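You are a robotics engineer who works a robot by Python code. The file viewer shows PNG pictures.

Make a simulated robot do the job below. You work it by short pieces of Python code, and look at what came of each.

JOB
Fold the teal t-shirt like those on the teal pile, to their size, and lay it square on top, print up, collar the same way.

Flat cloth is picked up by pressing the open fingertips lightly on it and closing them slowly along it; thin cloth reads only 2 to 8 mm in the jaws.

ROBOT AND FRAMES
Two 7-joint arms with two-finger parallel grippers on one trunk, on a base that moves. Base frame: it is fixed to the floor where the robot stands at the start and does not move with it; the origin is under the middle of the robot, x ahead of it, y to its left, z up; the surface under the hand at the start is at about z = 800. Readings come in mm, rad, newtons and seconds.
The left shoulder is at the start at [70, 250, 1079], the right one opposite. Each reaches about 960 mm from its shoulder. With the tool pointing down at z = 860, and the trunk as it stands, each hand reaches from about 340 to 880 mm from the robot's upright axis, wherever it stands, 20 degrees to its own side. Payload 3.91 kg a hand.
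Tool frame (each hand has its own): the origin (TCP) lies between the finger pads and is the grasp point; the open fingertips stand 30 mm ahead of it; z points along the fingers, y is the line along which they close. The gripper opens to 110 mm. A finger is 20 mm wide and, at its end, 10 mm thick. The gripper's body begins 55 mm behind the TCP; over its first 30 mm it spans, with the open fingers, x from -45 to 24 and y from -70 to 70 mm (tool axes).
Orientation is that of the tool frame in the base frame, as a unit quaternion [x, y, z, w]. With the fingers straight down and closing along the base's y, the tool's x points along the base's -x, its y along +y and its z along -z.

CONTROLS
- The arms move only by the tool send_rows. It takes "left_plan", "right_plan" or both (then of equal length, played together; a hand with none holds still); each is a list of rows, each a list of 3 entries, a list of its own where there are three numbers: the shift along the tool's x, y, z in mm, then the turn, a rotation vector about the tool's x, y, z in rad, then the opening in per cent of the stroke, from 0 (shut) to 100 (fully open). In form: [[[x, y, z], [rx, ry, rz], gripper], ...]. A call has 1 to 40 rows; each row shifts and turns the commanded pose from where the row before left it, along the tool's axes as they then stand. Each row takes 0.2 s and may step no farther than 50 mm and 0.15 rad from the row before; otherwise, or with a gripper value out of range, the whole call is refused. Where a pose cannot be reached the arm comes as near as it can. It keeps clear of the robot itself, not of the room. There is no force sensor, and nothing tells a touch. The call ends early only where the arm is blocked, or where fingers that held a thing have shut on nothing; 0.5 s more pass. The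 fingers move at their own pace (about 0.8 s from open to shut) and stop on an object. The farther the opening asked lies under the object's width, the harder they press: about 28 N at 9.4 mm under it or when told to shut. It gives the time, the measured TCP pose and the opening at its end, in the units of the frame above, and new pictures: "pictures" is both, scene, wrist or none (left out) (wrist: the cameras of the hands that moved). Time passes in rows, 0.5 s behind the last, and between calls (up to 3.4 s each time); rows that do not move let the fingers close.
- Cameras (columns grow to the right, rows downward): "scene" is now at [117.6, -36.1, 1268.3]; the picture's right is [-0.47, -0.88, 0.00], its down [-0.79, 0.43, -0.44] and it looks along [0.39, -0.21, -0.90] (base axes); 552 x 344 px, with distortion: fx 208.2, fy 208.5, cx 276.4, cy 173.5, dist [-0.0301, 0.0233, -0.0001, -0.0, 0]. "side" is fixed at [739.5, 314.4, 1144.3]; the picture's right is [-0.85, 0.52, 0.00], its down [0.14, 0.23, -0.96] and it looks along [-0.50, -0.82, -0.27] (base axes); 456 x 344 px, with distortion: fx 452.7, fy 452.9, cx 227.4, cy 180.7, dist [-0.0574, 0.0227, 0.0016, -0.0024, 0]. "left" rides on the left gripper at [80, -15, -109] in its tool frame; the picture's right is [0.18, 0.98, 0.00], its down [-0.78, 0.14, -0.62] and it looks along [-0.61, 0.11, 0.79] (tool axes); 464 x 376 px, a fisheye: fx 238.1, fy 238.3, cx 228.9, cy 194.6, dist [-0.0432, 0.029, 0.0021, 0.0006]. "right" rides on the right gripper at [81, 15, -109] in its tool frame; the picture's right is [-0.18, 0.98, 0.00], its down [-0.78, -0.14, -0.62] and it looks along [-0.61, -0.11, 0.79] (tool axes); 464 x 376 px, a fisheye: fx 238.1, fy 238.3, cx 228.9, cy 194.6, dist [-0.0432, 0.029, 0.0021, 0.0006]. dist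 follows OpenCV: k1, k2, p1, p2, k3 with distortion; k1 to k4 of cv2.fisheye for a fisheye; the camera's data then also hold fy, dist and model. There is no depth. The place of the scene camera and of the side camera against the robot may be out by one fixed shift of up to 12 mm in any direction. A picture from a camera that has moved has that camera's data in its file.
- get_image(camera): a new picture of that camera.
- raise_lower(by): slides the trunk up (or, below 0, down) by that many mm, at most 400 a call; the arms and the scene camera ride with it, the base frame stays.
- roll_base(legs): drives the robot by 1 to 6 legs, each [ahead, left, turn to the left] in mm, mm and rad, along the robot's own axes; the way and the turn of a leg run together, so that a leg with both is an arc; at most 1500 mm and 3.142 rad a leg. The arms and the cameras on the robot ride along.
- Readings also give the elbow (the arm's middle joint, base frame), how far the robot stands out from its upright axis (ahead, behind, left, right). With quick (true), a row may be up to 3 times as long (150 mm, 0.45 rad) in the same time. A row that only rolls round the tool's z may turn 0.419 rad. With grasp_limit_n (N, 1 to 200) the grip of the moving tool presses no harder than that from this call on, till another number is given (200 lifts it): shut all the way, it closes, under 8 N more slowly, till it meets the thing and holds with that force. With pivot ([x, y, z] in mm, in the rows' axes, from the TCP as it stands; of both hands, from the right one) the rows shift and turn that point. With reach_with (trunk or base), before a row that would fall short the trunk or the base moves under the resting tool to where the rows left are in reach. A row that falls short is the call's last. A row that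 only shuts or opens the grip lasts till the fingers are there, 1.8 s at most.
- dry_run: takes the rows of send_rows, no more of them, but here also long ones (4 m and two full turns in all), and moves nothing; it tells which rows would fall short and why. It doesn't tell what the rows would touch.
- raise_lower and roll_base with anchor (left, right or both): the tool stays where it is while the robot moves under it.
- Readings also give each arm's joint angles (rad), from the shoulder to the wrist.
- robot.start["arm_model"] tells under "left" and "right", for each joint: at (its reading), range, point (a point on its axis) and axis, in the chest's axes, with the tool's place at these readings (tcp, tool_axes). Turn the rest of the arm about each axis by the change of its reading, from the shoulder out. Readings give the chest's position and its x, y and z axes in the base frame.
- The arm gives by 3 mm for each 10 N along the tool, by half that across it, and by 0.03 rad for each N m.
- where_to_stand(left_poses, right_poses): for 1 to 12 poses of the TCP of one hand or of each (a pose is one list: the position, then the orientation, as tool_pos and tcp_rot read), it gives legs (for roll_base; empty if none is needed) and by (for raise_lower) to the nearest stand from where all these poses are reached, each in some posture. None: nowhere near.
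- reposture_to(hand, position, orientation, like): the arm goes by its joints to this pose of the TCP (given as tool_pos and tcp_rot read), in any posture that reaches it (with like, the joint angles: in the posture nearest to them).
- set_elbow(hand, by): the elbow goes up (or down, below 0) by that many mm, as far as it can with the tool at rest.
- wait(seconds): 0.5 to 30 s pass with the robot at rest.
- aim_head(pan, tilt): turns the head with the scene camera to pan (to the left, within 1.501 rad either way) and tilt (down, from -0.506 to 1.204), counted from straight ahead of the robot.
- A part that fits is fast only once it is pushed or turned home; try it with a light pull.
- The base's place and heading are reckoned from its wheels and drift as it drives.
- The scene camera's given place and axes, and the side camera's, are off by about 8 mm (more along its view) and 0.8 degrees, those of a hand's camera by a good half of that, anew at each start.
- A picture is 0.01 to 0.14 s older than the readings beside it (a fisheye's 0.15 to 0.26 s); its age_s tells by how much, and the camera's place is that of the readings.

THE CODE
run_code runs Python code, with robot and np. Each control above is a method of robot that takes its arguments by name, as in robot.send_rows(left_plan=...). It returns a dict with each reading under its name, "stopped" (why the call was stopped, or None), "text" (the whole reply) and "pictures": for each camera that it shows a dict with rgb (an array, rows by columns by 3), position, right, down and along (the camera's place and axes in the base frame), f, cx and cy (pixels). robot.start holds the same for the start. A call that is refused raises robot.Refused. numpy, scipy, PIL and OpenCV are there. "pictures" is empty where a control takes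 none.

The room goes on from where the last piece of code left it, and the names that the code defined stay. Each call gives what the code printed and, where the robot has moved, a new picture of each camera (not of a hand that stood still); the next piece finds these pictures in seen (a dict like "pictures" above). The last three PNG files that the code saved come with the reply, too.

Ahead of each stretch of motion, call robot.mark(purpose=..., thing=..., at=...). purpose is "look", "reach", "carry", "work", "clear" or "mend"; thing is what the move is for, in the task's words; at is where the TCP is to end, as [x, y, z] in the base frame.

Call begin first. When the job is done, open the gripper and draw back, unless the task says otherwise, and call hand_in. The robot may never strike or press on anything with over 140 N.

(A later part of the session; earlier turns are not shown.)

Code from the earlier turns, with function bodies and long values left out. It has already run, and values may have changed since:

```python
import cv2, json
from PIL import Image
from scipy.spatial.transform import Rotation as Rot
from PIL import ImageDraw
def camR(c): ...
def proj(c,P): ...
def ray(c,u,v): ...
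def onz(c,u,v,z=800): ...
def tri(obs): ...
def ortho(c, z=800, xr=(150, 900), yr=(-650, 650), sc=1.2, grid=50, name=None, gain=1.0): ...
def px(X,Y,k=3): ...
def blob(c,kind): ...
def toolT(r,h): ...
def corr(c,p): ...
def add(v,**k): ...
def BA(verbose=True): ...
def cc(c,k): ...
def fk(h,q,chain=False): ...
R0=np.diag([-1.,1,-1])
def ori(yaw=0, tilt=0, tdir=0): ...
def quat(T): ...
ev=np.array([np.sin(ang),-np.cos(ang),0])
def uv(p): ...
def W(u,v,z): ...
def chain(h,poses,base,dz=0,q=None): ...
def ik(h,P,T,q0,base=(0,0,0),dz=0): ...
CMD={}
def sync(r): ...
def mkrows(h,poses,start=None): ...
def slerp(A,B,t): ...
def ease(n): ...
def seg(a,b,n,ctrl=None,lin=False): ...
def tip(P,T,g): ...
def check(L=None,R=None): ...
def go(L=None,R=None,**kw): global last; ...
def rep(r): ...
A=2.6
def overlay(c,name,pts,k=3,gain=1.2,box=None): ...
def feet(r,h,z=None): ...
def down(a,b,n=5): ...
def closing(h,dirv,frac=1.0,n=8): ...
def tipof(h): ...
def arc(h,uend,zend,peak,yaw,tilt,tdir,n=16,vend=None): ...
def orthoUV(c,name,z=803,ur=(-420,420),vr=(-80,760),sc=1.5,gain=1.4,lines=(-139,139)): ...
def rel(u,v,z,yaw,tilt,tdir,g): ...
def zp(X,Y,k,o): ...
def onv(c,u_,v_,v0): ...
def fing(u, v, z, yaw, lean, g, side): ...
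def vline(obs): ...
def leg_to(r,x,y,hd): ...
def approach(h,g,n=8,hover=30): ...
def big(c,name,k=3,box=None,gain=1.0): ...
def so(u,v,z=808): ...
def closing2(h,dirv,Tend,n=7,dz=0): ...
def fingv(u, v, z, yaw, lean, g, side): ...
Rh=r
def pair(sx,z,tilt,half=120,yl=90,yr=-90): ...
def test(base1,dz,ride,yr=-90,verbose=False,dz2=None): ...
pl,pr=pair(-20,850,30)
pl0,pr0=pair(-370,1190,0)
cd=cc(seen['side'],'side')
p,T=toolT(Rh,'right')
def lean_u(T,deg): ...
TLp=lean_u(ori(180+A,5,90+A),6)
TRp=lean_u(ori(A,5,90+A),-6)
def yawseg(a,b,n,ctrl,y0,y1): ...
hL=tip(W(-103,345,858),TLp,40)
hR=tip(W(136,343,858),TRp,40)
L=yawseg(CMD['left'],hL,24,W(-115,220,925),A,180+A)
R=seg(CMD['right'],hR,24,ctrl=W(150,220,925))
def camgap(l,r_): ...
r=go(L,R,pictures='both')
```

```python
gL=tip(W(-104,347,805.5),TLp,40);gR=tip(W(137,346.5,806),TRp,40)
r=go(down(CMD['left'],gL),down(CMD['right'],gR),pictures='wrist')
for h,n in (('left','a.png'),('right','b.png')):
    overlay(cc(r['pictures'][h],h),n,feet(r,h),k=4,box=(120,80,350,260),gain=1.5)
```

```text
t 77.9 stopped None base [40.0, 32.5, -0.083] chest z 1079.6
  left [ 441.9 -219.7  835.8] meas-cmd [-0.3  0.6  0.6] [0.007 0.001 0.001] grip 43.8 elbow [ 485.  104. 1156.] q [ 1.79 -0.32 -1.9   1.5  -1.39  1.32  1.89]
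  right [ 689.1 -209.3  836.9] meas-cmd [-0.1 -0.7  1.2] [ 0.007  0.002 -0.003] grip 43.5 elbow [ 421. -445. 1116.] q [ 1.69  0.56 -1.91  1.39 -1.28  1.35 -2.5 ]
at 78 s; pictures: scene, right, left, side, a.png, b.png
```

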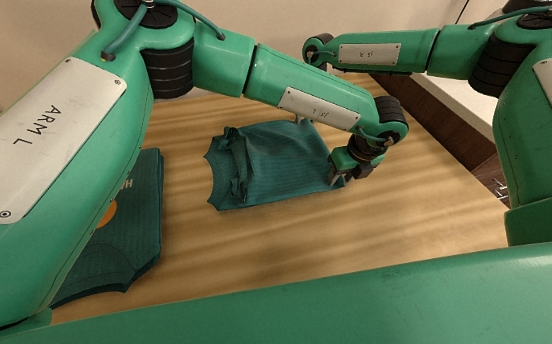

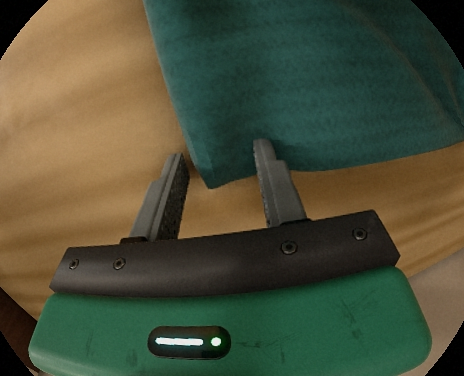

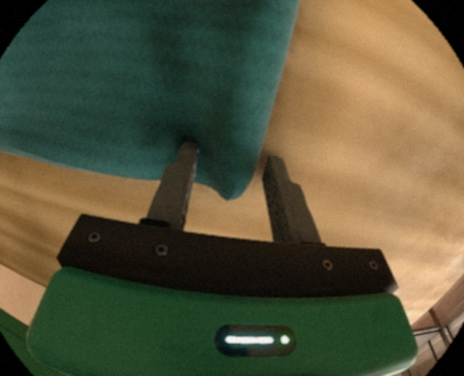

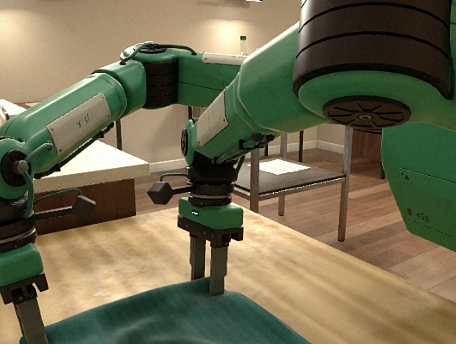

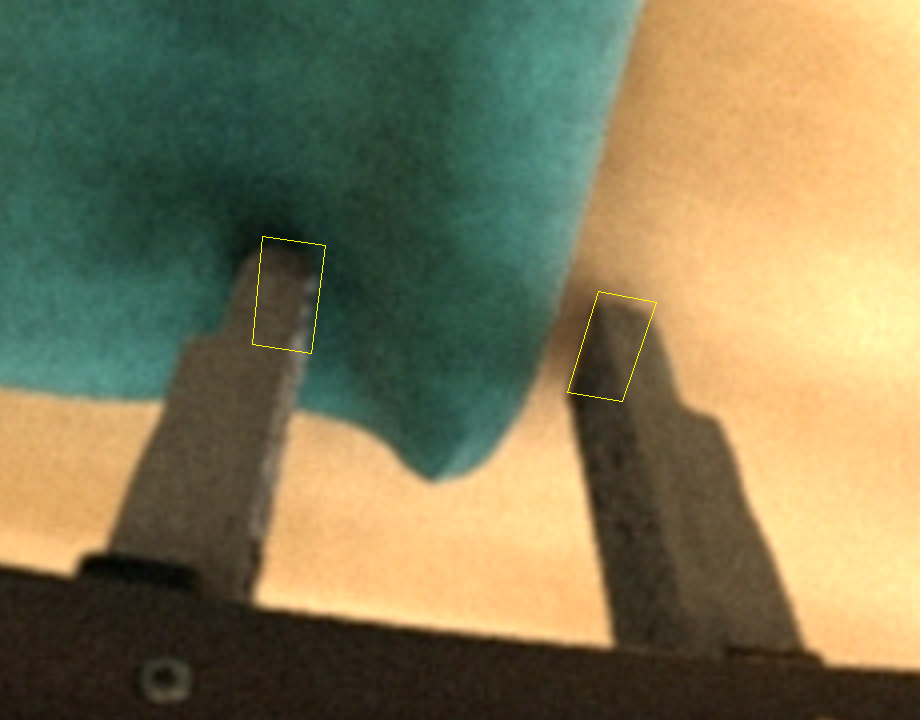

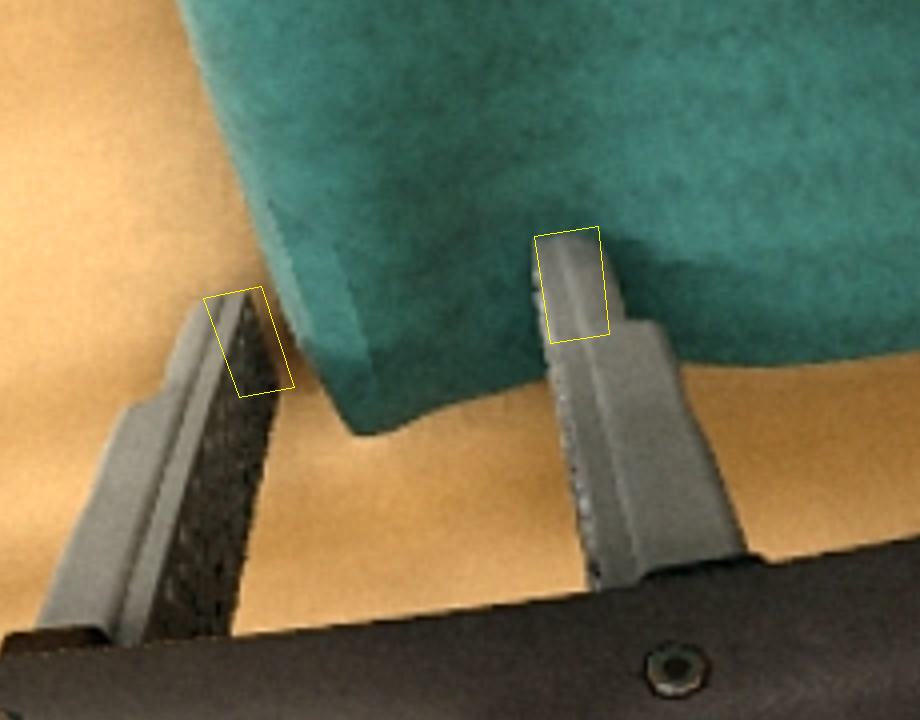

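```python
r=go(closing2('left',-ev,TLp,dz=0),closing2('right',-ev,TRp,dz=0),pictures='wrist')
big(r['pictures']['left'],'a.png',3,box=(80,0,400,260),gain=1.6);big(r['pictures']['right'],'b.png',3,box=(80,0,400,260),gain=1.6)
print(uv(tipof('left')),uv(tipof('right')))
```

```text
t 80.0 stopped None base [40.0, 32.5, -0.083] chest z 1079.5
  left [ 441.8 -200.9  836.4] meas-cmd [ 0.5 -0.6  1.2] [ 0.007  0.001 -0.001] grip 8.0 elbow [ 491.  120. 1161.] q [ 1.8  -0.28 -1.9   1.56 -1.4   1.31  1.91]
  right [ 688.2 -189.4  837.7] meas-cmd [-0.1 -0.8  2. ] [ 0.007  0.004 -0.003] grip 7.2 elbow [ 428. -434. 1116.] q [ 1.69  0.53 -1.9   1.39 -1.28  1.35 -2.47]
[-104.  327.] [137.  326.5]
at 80 s; pictures: scene, right, left, side, a.png, b.png
```

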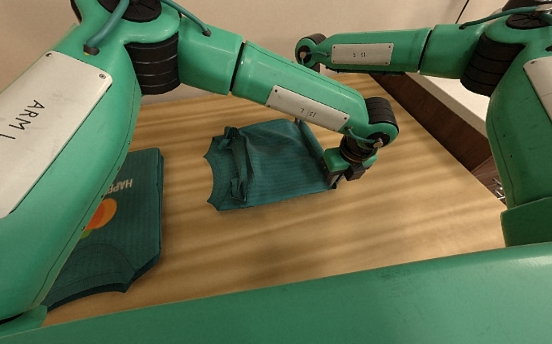

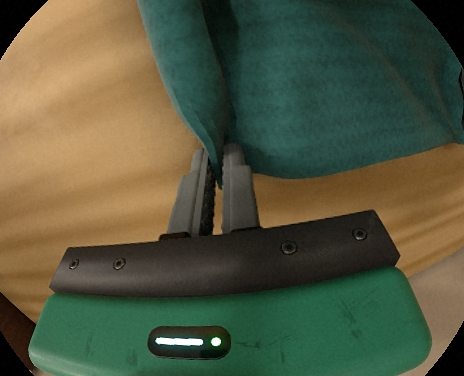

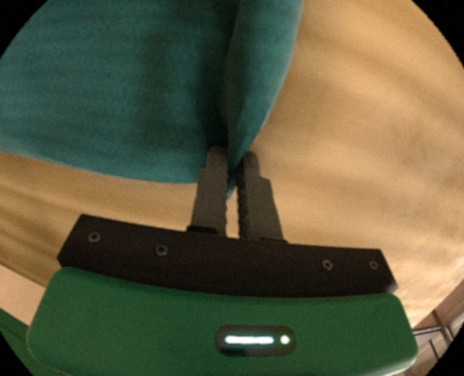

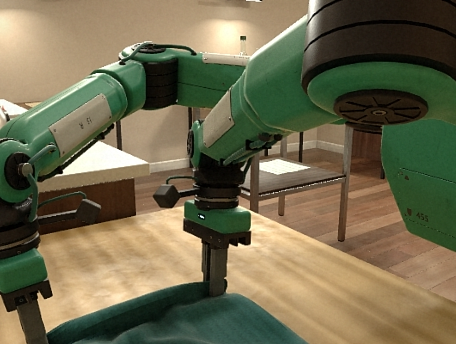

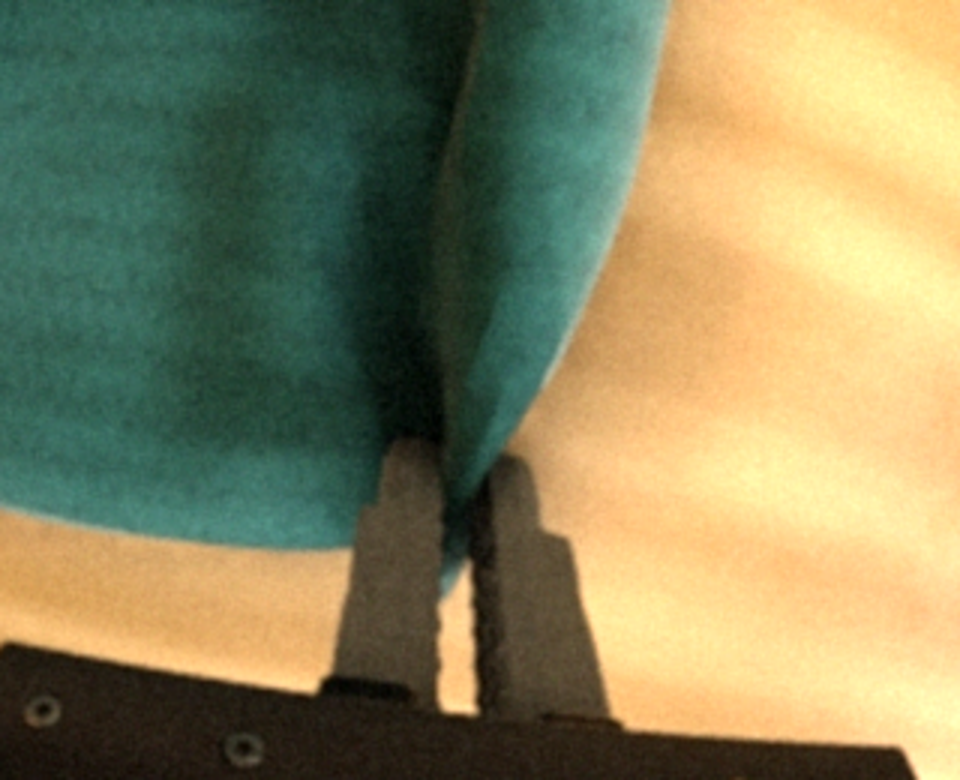

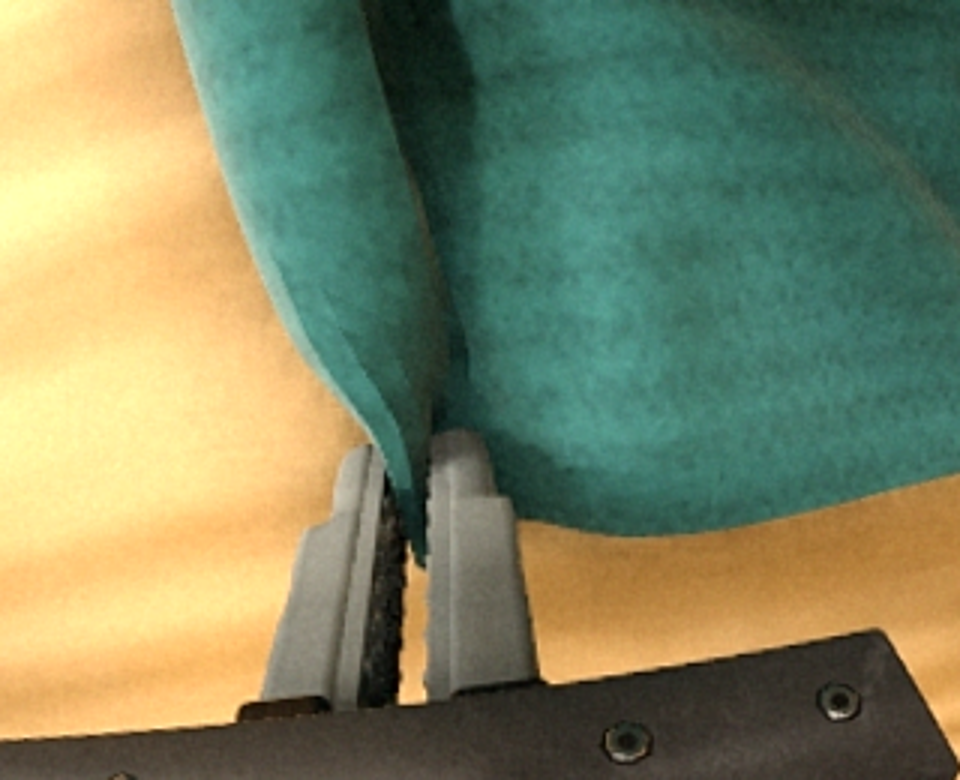

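```python
pl0,pr0=pair(-20,850,25)
robot.mark(purpose="carry",thing="folded teal t-shirt onto the teal pile",at=pl0[0].tolist())
TLv=lean_u(ori(180+A),6);TRv=lean_u(ori(A),-6)
L=seg(CMD['left'],tip(W(-105,135,1015),TLv,0),12,ctrl=W(-104.5,300,1010));R=seg(CMD['right'],tip(W(138,135,1015),TRv,0),12,ctrl=W(137.5,300,1010))
t=robot.dry_run(left_plan=mkrows('left',L),right_plan=mkrows('right',R))['text'];print(t)
assert 'every row' in t
r=go(L,R,pictures='none')
assert r['stopped'] is None and min(r['left_gripper_width'],r['right_gripper_width'])>3
r=robot.raise_lower(by=185);last=r;sync(r);rep(r)
print(tipof('left'),tipof('right'))
```

```text
every row is in reach
t 83.6 stopped None base [40.0, 32.6, -0.081] chest z 1078.1
  left [ 431.3   -6.  1044.9] meas-cmd [-0.2 -0.   0.1] [0.006 0.001 0.001] grip 7.8 elbow [ 472.  355. 1274.] q [ 2.1   0.31 -1.62  2.08 -1.17  1.48  1.86]
  right [ 680.7    4.6 1045.2] meas-cmd [ 0.2 -0.7  0.4] [ 0.004 -0.001 -0.002] grip 7.0 elbow [ 460. -282. 1221.] q [ 1.95  0.12 -1.76  1.17 -1.09  1.65 -2.25]
t 86.5 stopped None base [40.0, 32.5, -0.083] chest z 1263.1
  left [ 431.9   -5.7 1229.1] meas-cmd [0. 0. 0.] [0. 0. 0.] grip 7.8 elbow [ 473.  355. 1459.] q [ 2.1   0.32 -1.61  2.08 -1.17  1.48  1.86]
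  right [ 681.5    4.5 1229.1] meas-cmd [0. 0. 0.] [0. 0. 0.] grip 7.0 elbow [ 459. -281. 1409.] q [ 1.96  0.12 -1.78  1.17 -1.08  1.64 -2.25]
[ 434.95095331   -5.38983636 1199.25715358] [ 678.3824041     4.49123292 1199.26243108]
at 87 s; pictures: scene, right, left, side
```

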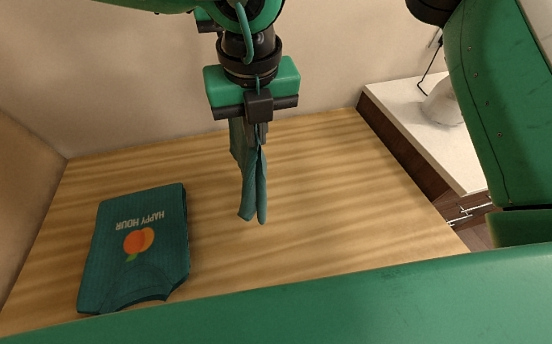

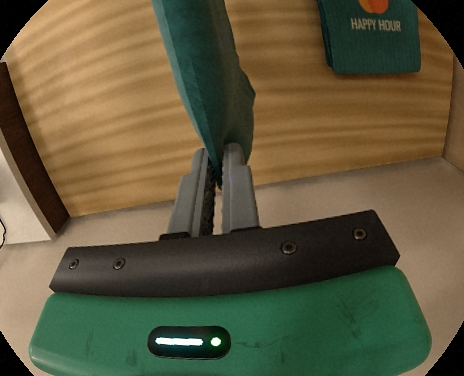

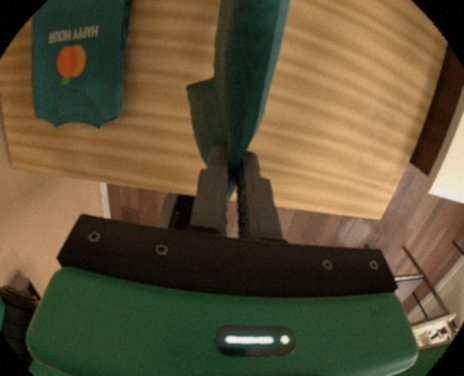

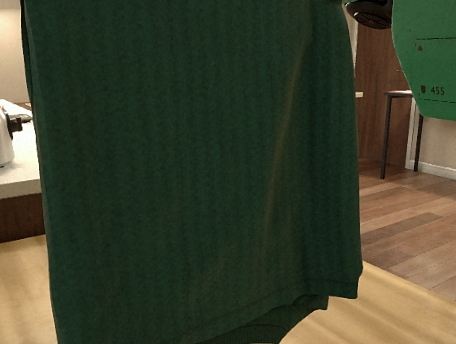

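```python
cd=cc(seen['side'],'side')
for n,p in [('hem near',(358,296)),('hem mid',(200,322)),('shoulder near',(328,308)),('collar',(283,342)),('far side',(57,338))]:
    print(n,onv(cd,*p,125),onv(cd,*p,145))
before={h:CMD[h] for h in CMD}
lg=leg_to(last,122,-85,np.radians(22));print(lg)
r=robot.roll_base(legs=[lg],anchor='both');last=r;rep(r)
r=robot.aim_head(pan=0.5,tilt=1.0);last=r;sync(r);Rj=r
ortho(cc(r['pictures']['scene'],'scene'),z=826,xr=(150,950),yr=(-100,760),sc=1.3,name='o1.png',gain=1.3)
```

```text
hem near (np.float64(-174.7), np.float64(879.0)) (np.float64(-201.1), np.float64(860.9))
hem mid (np.float64(35.8), np.float64(923.5)) (np.float64(23.8), np.float64(908.5))
shoulder near (np.float64(-125.1), np.float64(881.0)) (np.float64(-148.1), np.float64(863.0))
collar (np.float64(-61.3), np.float64(864.3)) (np.float64(-80.0), np.float64(845.2))
far side (np.float64(152.4), np.float64(953.1)) (np.float64(148.4), np.float64(940.0))
[64.03805703704171, -129.64009734984558, 0.4669724354387525]
t 91.4 stopped None base [122.8, -84.0, 0.381] chest z 1264.3
  left [ 430.5  -10.4 1229.9] meas-cmd [-1.4 -4.7  0.8] [-0.002  0.002 -0.006] grip 7.8 elbow [ 394.  356. 1460.] q [ 2.08  0.2  -1.49  2.17 -1.16  1.45  1.64]
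  right [ 680.2   -2.6 1229.4] meas-cmd [-1.3 -7.1  0.3] [ 0.001  0.006 -0.01 ] grip 7.0 elbow [ 637. -369. 1425.] q [ 2.07  0.58 -1.83  1.73 -1.05  1.55 -1.72]
at 93 s; pictures: scene, right, left, side, o1.png
```

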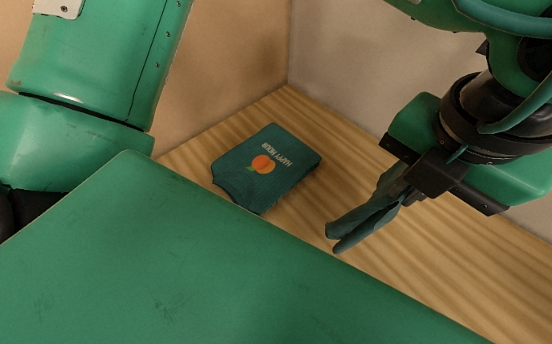

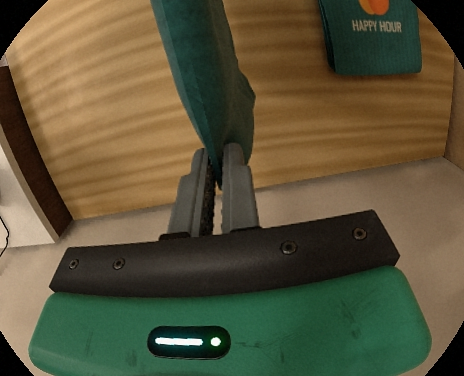

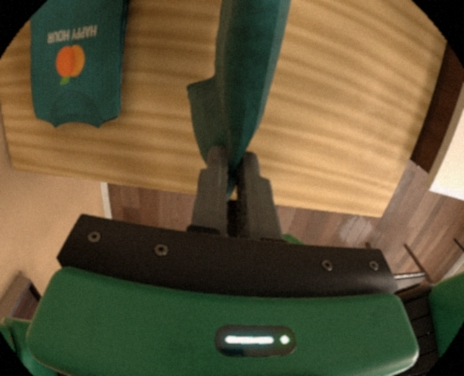

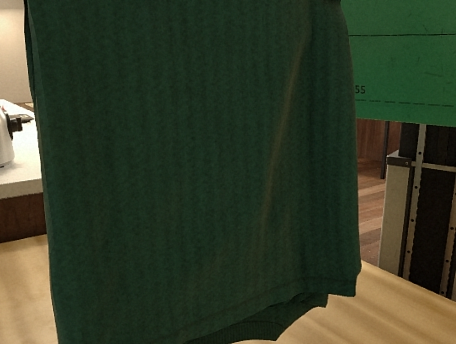

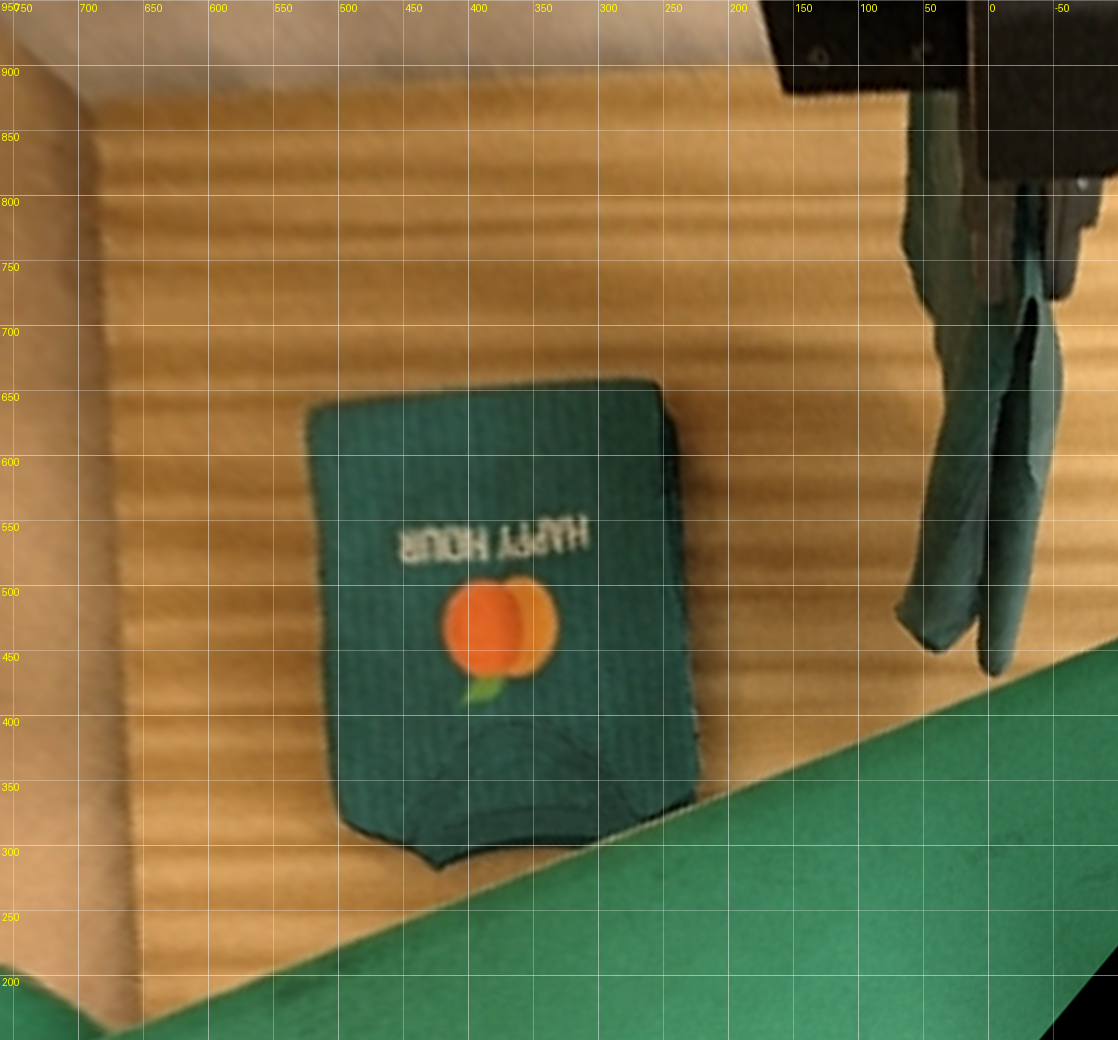

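```python
cl=cc(seen['left'],'left');cr=cc(seen['right'],'right');cs=cc(seen['scene'],'scene')
ortho(cl,z=826,xr=(230,720),yr=(180,600),sc=1.6,name='o1.png',gain=1.5)
ortho(cr,z=826,xr=(230,720),yr=(180,600),sc=1.6,name='o2.png',gain=1.5)
PF=np.array([649.,388,0]);PA=4.5;pa=np.array([np.cos(np.radians(PA)),np.sin(np.radians(PA)),0]);pb=np.array([-pa[1],pa[0],0])
HALF=np.linalg.norm(tipof('left')-tipof('right'))/2;print(HALF)
def pairpose(c,th,tilt,g=0,half=None,lean=6):
    # c: middle of the two fingertip points; th: yaw of the pair (A at the pick, PA-90 on the pile); tilt>0: fingers lean back toward the collar
    half=HALF if half is None else half
    Rz=Rot.from_euler('z',th,degrees=True).as_matrix();Rt=Rot.from_euler('x',-tilt,degrees=True).as_matrix()
    TL=Rz@Rt@Rot.from_euler('y',-lean,degrees=True).as_matrix()@ori(180);TR=Rz@Rt@Rot.from_euler('y',lean,degrees=True).as_matrix()@ori(0)
    c=np.asarray(c,float)
    return tip(c-Rz[:,0]*half,TL,g),tip(c+Rz[:,0]*half,TR,g)
c0=(tipof('left')+tipof('right'))/2;dd=tipof('right')-tipof('left');th0=np.degrees(np.arctan2(dd[1],dd[0]))
a,b=pairpose(c0,th0,0);print(th0,np.round(Rot.from_matrix(a[1]@CMD['left'][1].T).as_rotvec(),3),np.round(Rot.from_matrix(b[1]@CMD['right'][1].T).as_rotvec(),3))
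def S(sx,z): return PF+pa*sx+np.array([0,0,z])
a,b=pairpose(S(-30,854),PA-90,25);print(np.round(a[0]),np.round(a[1][:,2],2),np.round(b[0]),np.round(b[1][:,2],2))
c1=S(-376,1180);ctrl=np.array([400,230,1212.])
carry=[]
n=22
for t in 0.5-0.5*np.cos(np.pi*np.arange(1,n+1)/n):
    k=min(1,t/0.93);carry.append(pairpose((1-t)**2*c0+2*t*(1-t)*ctrl+t*t*c1,th0+(PA-90-th0)*k,0))
def laypath(n=16,tilt=24,send=-34,zend=856):
    out=[]
    for t in ease(n):
        sx=(1-t)**2*-376+2*t*(1-t)*-165+t*t*send;z=(1-t)**2*1180+2*t*(1-t)*(832+222)+t*t*zend
        out.append(pairpose(S(sx,z),PA-90,tilt*np.clip((t-0.35)/0.65,0,1)))
    return out
lay=laypath()
check([p[0] for p in carry+lay],[p[1] for p in carry+lay])
qL=last['left_joint angles'];qR=last['right_joint angles'];bb=last['robot x, y, heading']
for i,p in enumerate(carry+lay):
    qL,e,er,pts=ik('left',p[0][0],p[0][1],qL,bb,185);qR,e2,er2,pts2=ik('right',p[1][0],p[1][1],qR,bb,185)
    if i%3==0 or i==37: print(i,round(e,1),np.round(qL,2),np.round(pts[3]),'wall',round(uv(pts[3])[1]+578),'|',round(e2,1),np.round(qR,2))
```

```text
121.86350383183368
1.7548953993386238 [-0.004 -0.005 -0.008] [-0.004 -0.005 -0.005]
[622. 511. 881.] [-0.41 -0.14 -0.9 ] [641. 262. 881.] [-0.43  0.07 -0.9 ]
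left 38 max step 40.9 0.117
right 38 max step 39.0 0.117
every row is in reach
0 0.0 [ 2.07  0.2  -1.49  2.18 -1.16  1.45  1.62] [ 396.  362. 1457.] wall 344 | 0.0 [ 2.07  0.59 -1.83  1.74 -1.06  1.55 -1.7 ]
3 0.0 [ 2.05  0.36 -1.45  2.29 -1.15  1.47  1.47] [ 366.  414. 1442.] wall 290 | 0.0 [ 2.09  0.55 -1.84  1.77 -1.03  1.5  -1.53]
6 0.0 [ 1.98  0.69 -1.37  2.45 -1.1   1.56  1.08] [ 279.  509. 1396.] wall 192 | 0.0 [ 2.13  0.46 -1.84  1.83 -0.99  1.41 -1.16]
9 1.9 [ 1.88  1.14 -1.26  2.49 -1.05  1.71  0.38] [ 128.  572. 1325.] wall 122 | 0.0 [ 2.22  0.31 -1.85  1.9  -0.93  1.26 -0.68]
12 0.0 [ 1.8   1.47 -1.25  2.4  -1.09  1.82 -0.37] [   3.  566. 1284.] wall 122 | 0.0 [ 2.33  0.11 -1.85  1.93 -0.85  1.1  -0.17]
15 0.0 [ 1.77  1.6  -1.29  2.27 -1.16  1.88 -0.95] [ -46.  551. 1270.] wall 135 | 0.0 [ 2.46 -0.12 -1.82  1.89 -0.75  0.98  0.23]
18 0.0 [ 1.75  1.66 -1.31  2.2  -1.21  1.9  -1.25] [ -67.  542. 1266.] wall 143 | 0.0 [ 2.54 -0.26 -1.79  1.81 -0.68  0.94  0.44]
21 0.0 [ 1.75  1.7  -1.32  2.19 -1.22  1.91 -1.3 ] [ -80.  536. 1263.] wall 148 | 0.0 [ 2.54 -0.3  -1.78  1.77 -0.68  0.94  0.45]
24 0.0 [ 1.68  1.58 -1.39  2.13 -1.31  1.79 -1.28] [ -37.  554. 1269.] wall 132 | 0.0 [ 2.45 -0.28 -1.9   1.77 -0.74  0.89  0.38]
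27 0.0 [ 1.58  1.4  -1.48  1.99 -1.42  1.64 -1.27] [  33.  572. 1267.] wall 117 | 0.0 [ 2.31 -0.26 -2.07  1.72 -0.82  0.83  0.27]
30 0.0 [ 1.49  1.12 -1.56  1.69 -1.47  1.63 -1.29] [ 146.  574. 1248.] wall 120 | 0.0 [ 2.02 -0.18 -2.17  1.54 -0.83  0.86  0.03]
33 0.0 [ 1.4   0.84 -1.62  1.31 -1.48  1.64 -1.39] [ 249.  545. 1216.] wall 155 | 0.0 [ 1.74 -0.13 -2.19  1.25 -0.79  0.98 -0.24]
36 0.0 [ 1.33  0.6  -1.66  0.91 -1.48  1.67 -1.54] [ 326.  495. 1181.] wall 208 | 0.0 [ 1.54 -0.15 -2.18  0.93 -0.75  1.12 -0.46]
37 0.0 [ 1.31  0.54 -1.66  0.79 -1.48  1.68 -1.59] [ 345.  477. 1171.] wall 226 | 0.0 [ 1.49 -0.17 -2.18  0.84 -0.74  1.16 -0.52]
at 93 s; pictures: scene, side, o1.png, o2.png
```

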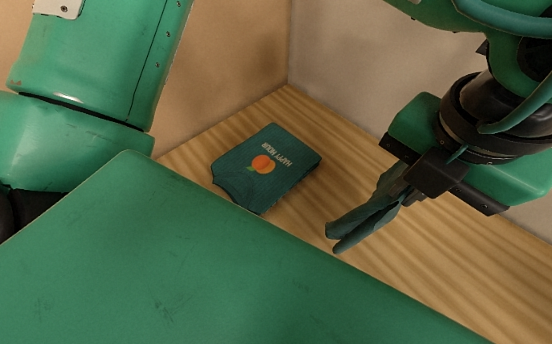

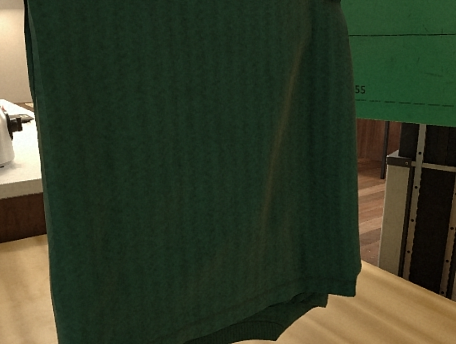

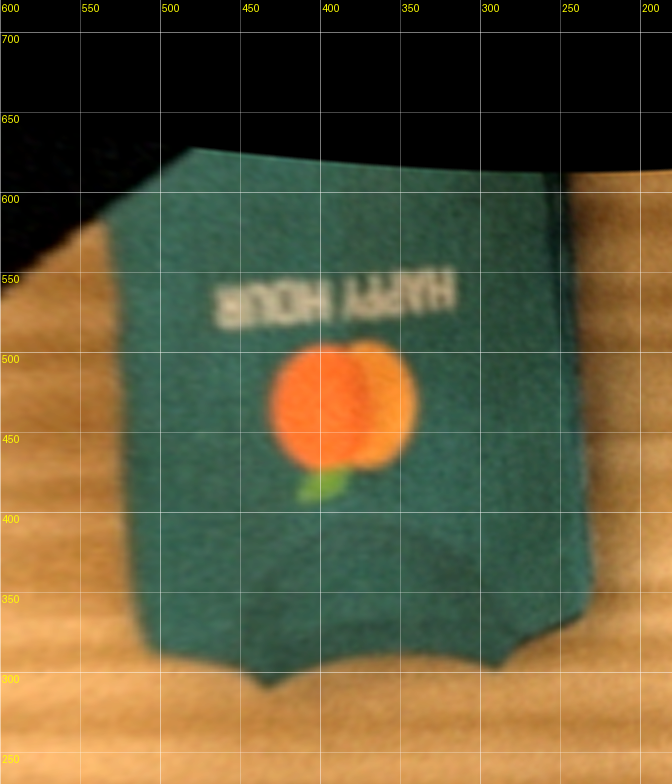

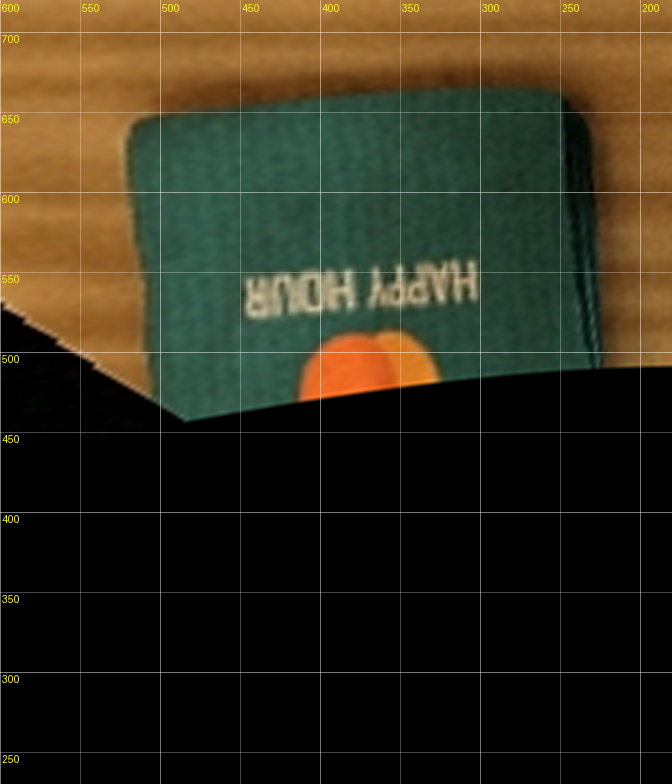

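```python
PF=np.array([651.,388,0])
c1=S(-376,1182);ctrl=np.array([465,265,1210.])
carry=[]
for t in 0.5-0.5*np.cos(np.pi*np.arange(1,n+1)/n):
    k=min(1,t/0.95);carry.append(pairpose((1-t)**2*c0+2*t*(1-t)*ctrl+t*t*c1,th0+(PA-90-th0)*k,0))
lay=laypath()
t=robot.dry_run(left_plan=mkrows('left',[p[0] for p in carry+lay]),right_plan=mkrows('right',[p[1] for p in carry+lay]))['text'];print(t)
assert 'every row' in t
robot.mark(purpose="carry",thing="folded teal t-shirt onto the teal pile",at=lay[-1][0][0].tolist())
r=go([p[0] for p in carry],[p[1] for p in carry],pictures='both');Rk=r
print('elbow to wall',uv(r['left_elbow'])[1]+578)
big(r['pictures']['scene'],'a.png',3,gain=1.4)
```

```text
every row is in reach
t 99.1 stopped None base [122.7, -83.9, 0.381] chest z 1263.8
  left [ 266.4  483.1 1211.3] meas-cmd [ 0.  -0.  -0.5] [-0.     0.001  0.002] grip 7.2 elbow [ -79.  536. 1266.] q [ 1.71  1.69 -1.27  2.19 -1.22  1.91 -1.29]
  right [ 286.   235.1 1210.9] meas-cmd [ 0.   1.2 -0.9] [ 0.001  0.001 -0.006] grip 6.8 elbow [ 516.  -65. 1494.] q [ 2.22 -0.26 -1.58  1.77 -1.05  1.2   0.69]
elbow to wall 148.5
at 100 s; pictures: scene, right, left, side, a.png
```

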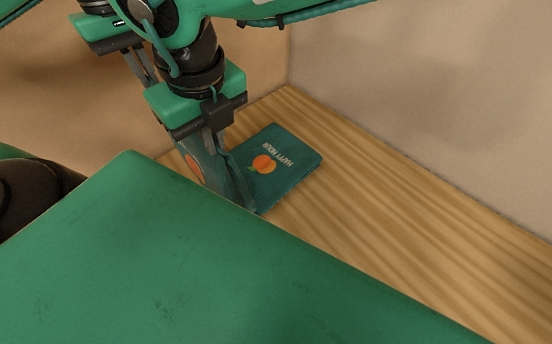

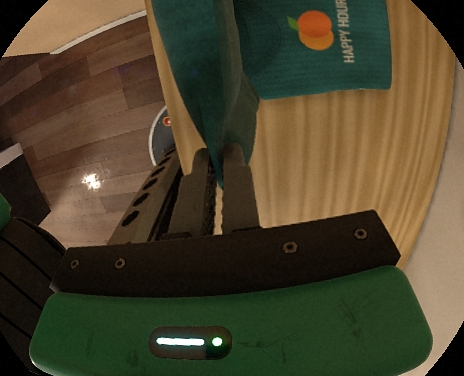

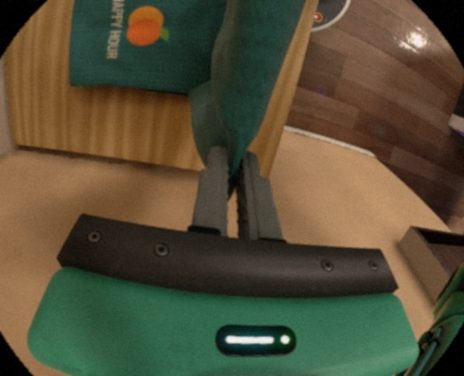

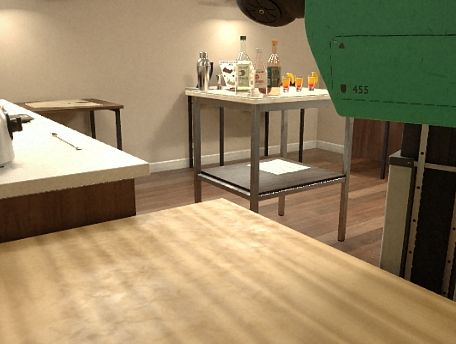

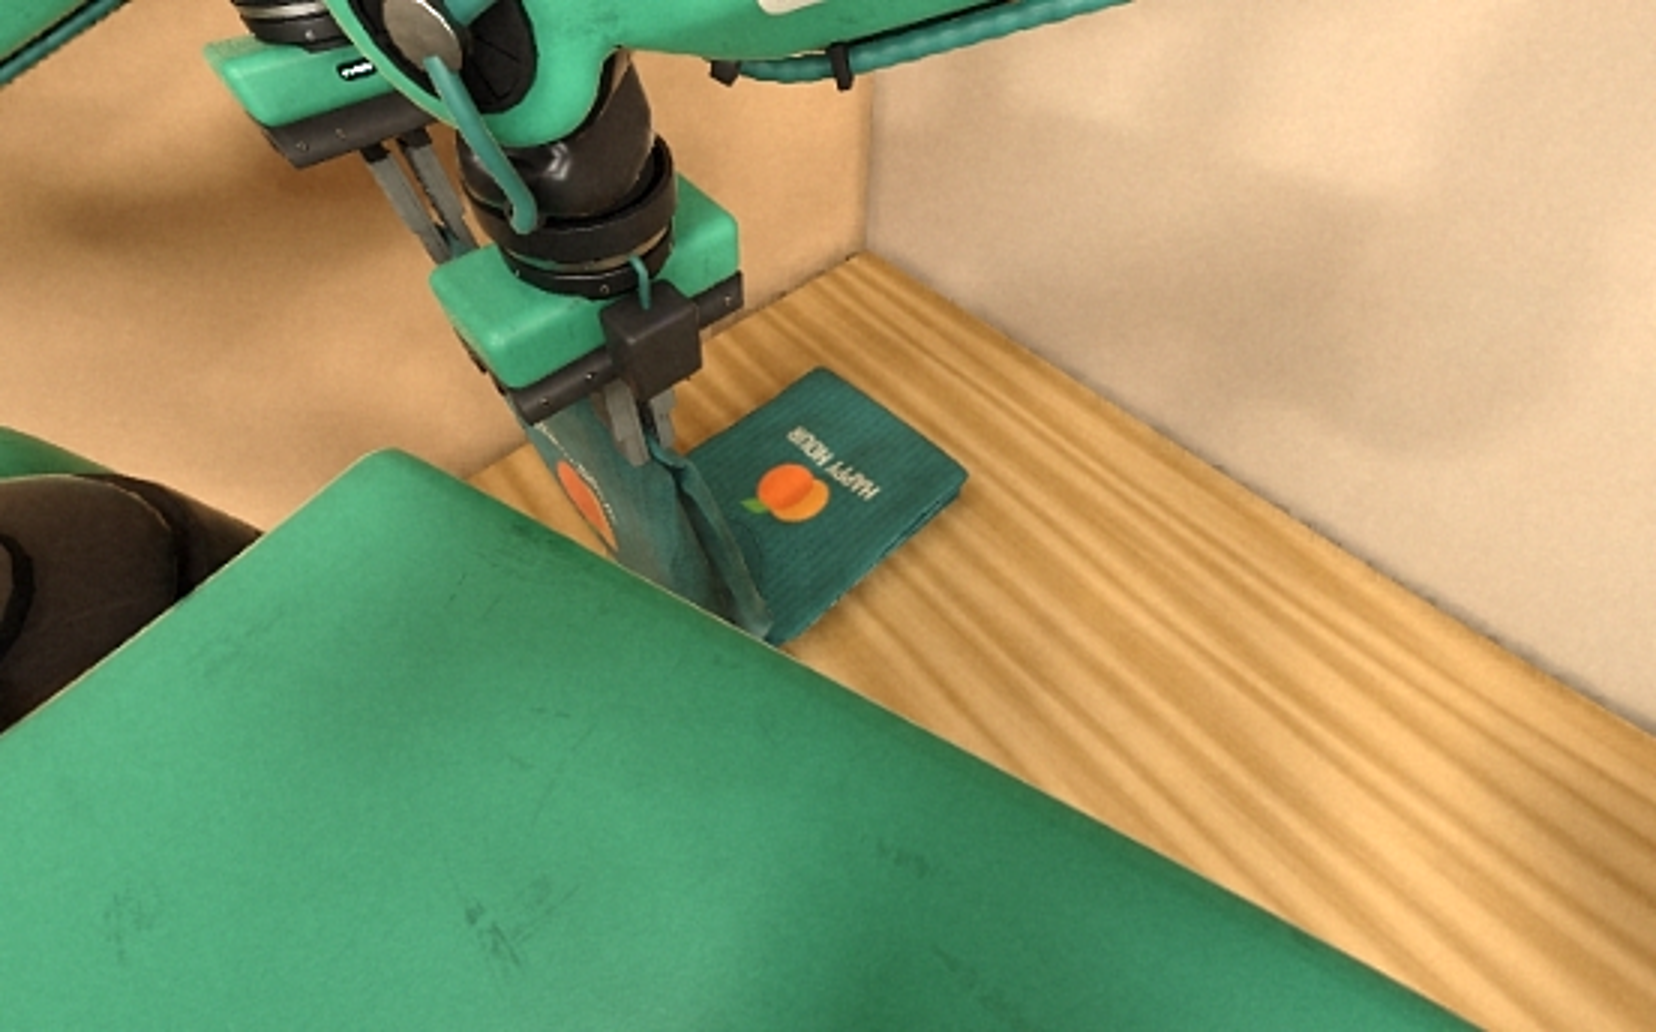

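```python
cl=cc(seen['left'],'left');cr=cc(seen['right'],'right');cs=cc(seen['scene'],'scene')
def sp(P): d=np.asarray(P)-PF; return np.round([d@pa,d@pb],1)
def orthoP(c,name,z=826,sr=(-450,90),tr=(-230,230),sc=1.8,gain=1.5):
    H=int((sr[1]-sr[0])*sc);Wd=int((tr[1]-tr[0])*sc)
    tt,ss=np.meshgrid(tr[1]-np.arange(Wd)/sc,sr[1]-np.arange(H)/sc)
    P=PF+ss.reshape(-1,1)*pa+tt.reshape(-1,1)*pb+np.array([0,0,z])
    m=proj(c,P).astype(np.float32)
    im=cv2.remap(c['rgb'],m[:,0].reshape(H,Wd),m[:,1].reshape(H,Wd),cv2.INTER_CUBIC)
    I=Image.fromarray(np.clip(im*float(gain),0,255).astype(np.uint8));D=ImageDraw.Draw(I,'RGBA')
    for u in range(int(np.ceil(sr[0]/50)*50),sr[1]+1,50):
        y=(sr[1]-u)*sc;D.line([(0,y),(Wd,y)],fill=(255,255,255,45));D.text((2,y+1),str(u),fill=(255,255,0,255))
    for v in range(int(np.ceil(tr[0]/50)*50),tr[1]+1,50):
        x=(tr[1]-v)*sc;D.line([(x,0),(x,H)],fill=(255,255,255,45));D.text((x+2,2),str(v),fill=(255,255,0,255))
    D.rectangle([(tr[1]-137)*sc,sr[1]*sc,(tr[1]+137)*sc,(sr[1]+358)*sc],outline=(255,0,0,170))
    if name: I.save(name)
    return I
def side_by(ims,name):
    I=Image.new('RGB',(sum(i.width for i in ims),max(i.height for i in ims)));x=0
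    for i in ims: I.paste(i,(x,0));x+=i.width
    I.save(name)
side_by([orthoP(cl,None,sc=1.2),orthoP(cr,None,sc=1.2),orthoP(cs,None,sc=1.2)],'a.png')
```

```text
at 100 s; pictures: a.png
```

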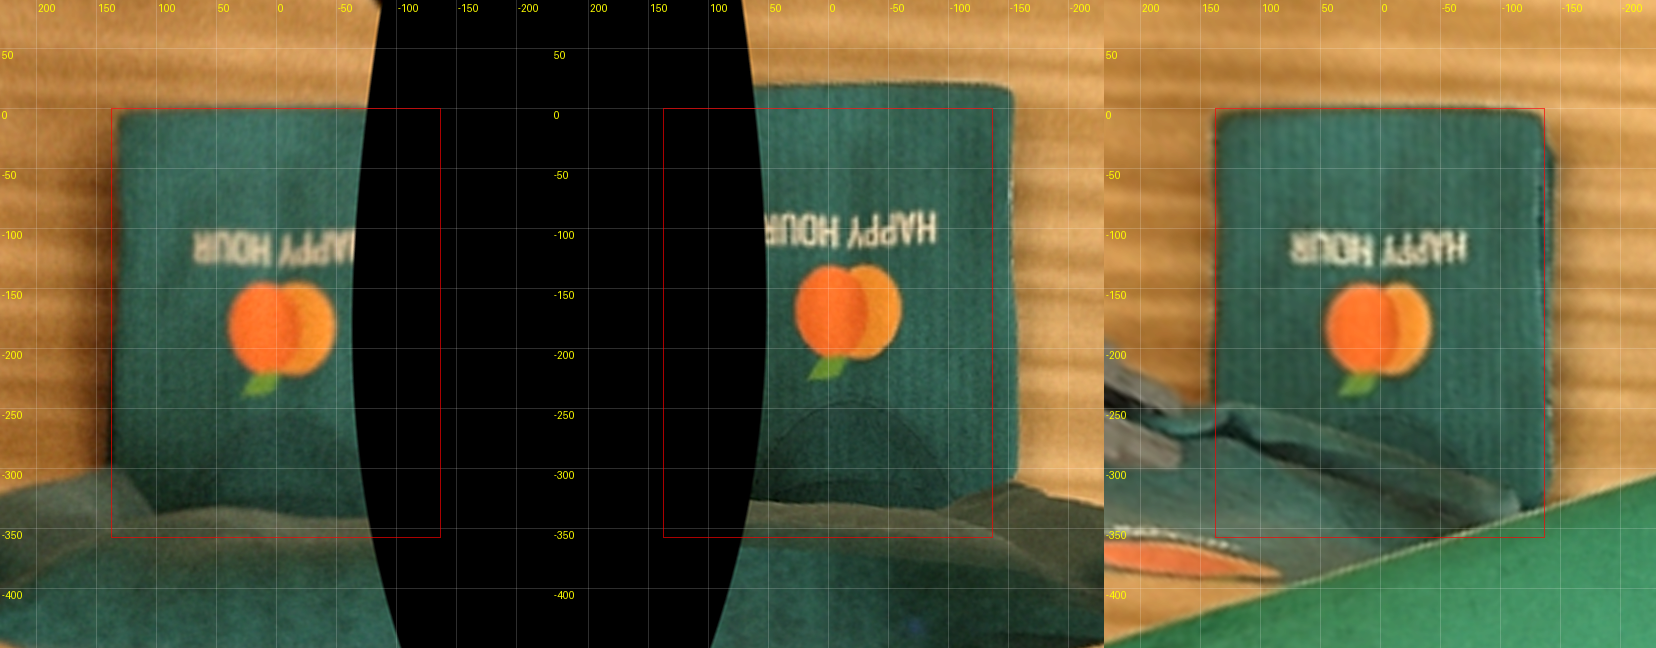

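```python
PF=PF-2*pb
lay=laypath(n=18,tilt=24,send=-40,zend=860)
t=robot.dry_run(left_plan=mkrows('left',[p[0] for p in lay]),right_plan=mkrows('right',[p[1] for p in lay]))['text'];print(t)
assert 'every row' in t
r=go([p[0] for p in lay],[p[1] for p in lay],pictures='both');Rl=r
P_=r['pictures']
side_by([orthoP(cc(P_[k],k),None,z=845,sc=1.2) for k in ('left','right','scene')],'b.png')
big(P_['scene'],'a.png',6,box=(170,70,380,240),gain=1.5)
```

```text
every row is in reach
t 103.8 stopped None base [122.7, -83.9, 0.381] chest z 1265.3
  left [612.9 508.1 886.9] meas-cmd [-0.7 -0.3 -0.4] [-0.005 -0.003 -0.004] grip 7.2 elbow [ 334.  484. 1178.] q [ 1.32  0.57 -1.66  0.86 -1.48  1.67 -1.56]
  right [632.6 259.4 887.4] meas-cmd [-0.6  0.2  0.1] [ 0.001  0.003 -0.003] grip 6.8 elbow [ 619.  -95. 1190.] q [ 1.4  -0.09 -1.9   0.88 -1.06  1.26 -0.4 ]
at 104 s; pictures: scene, right, left, side, b.png, a.png
```

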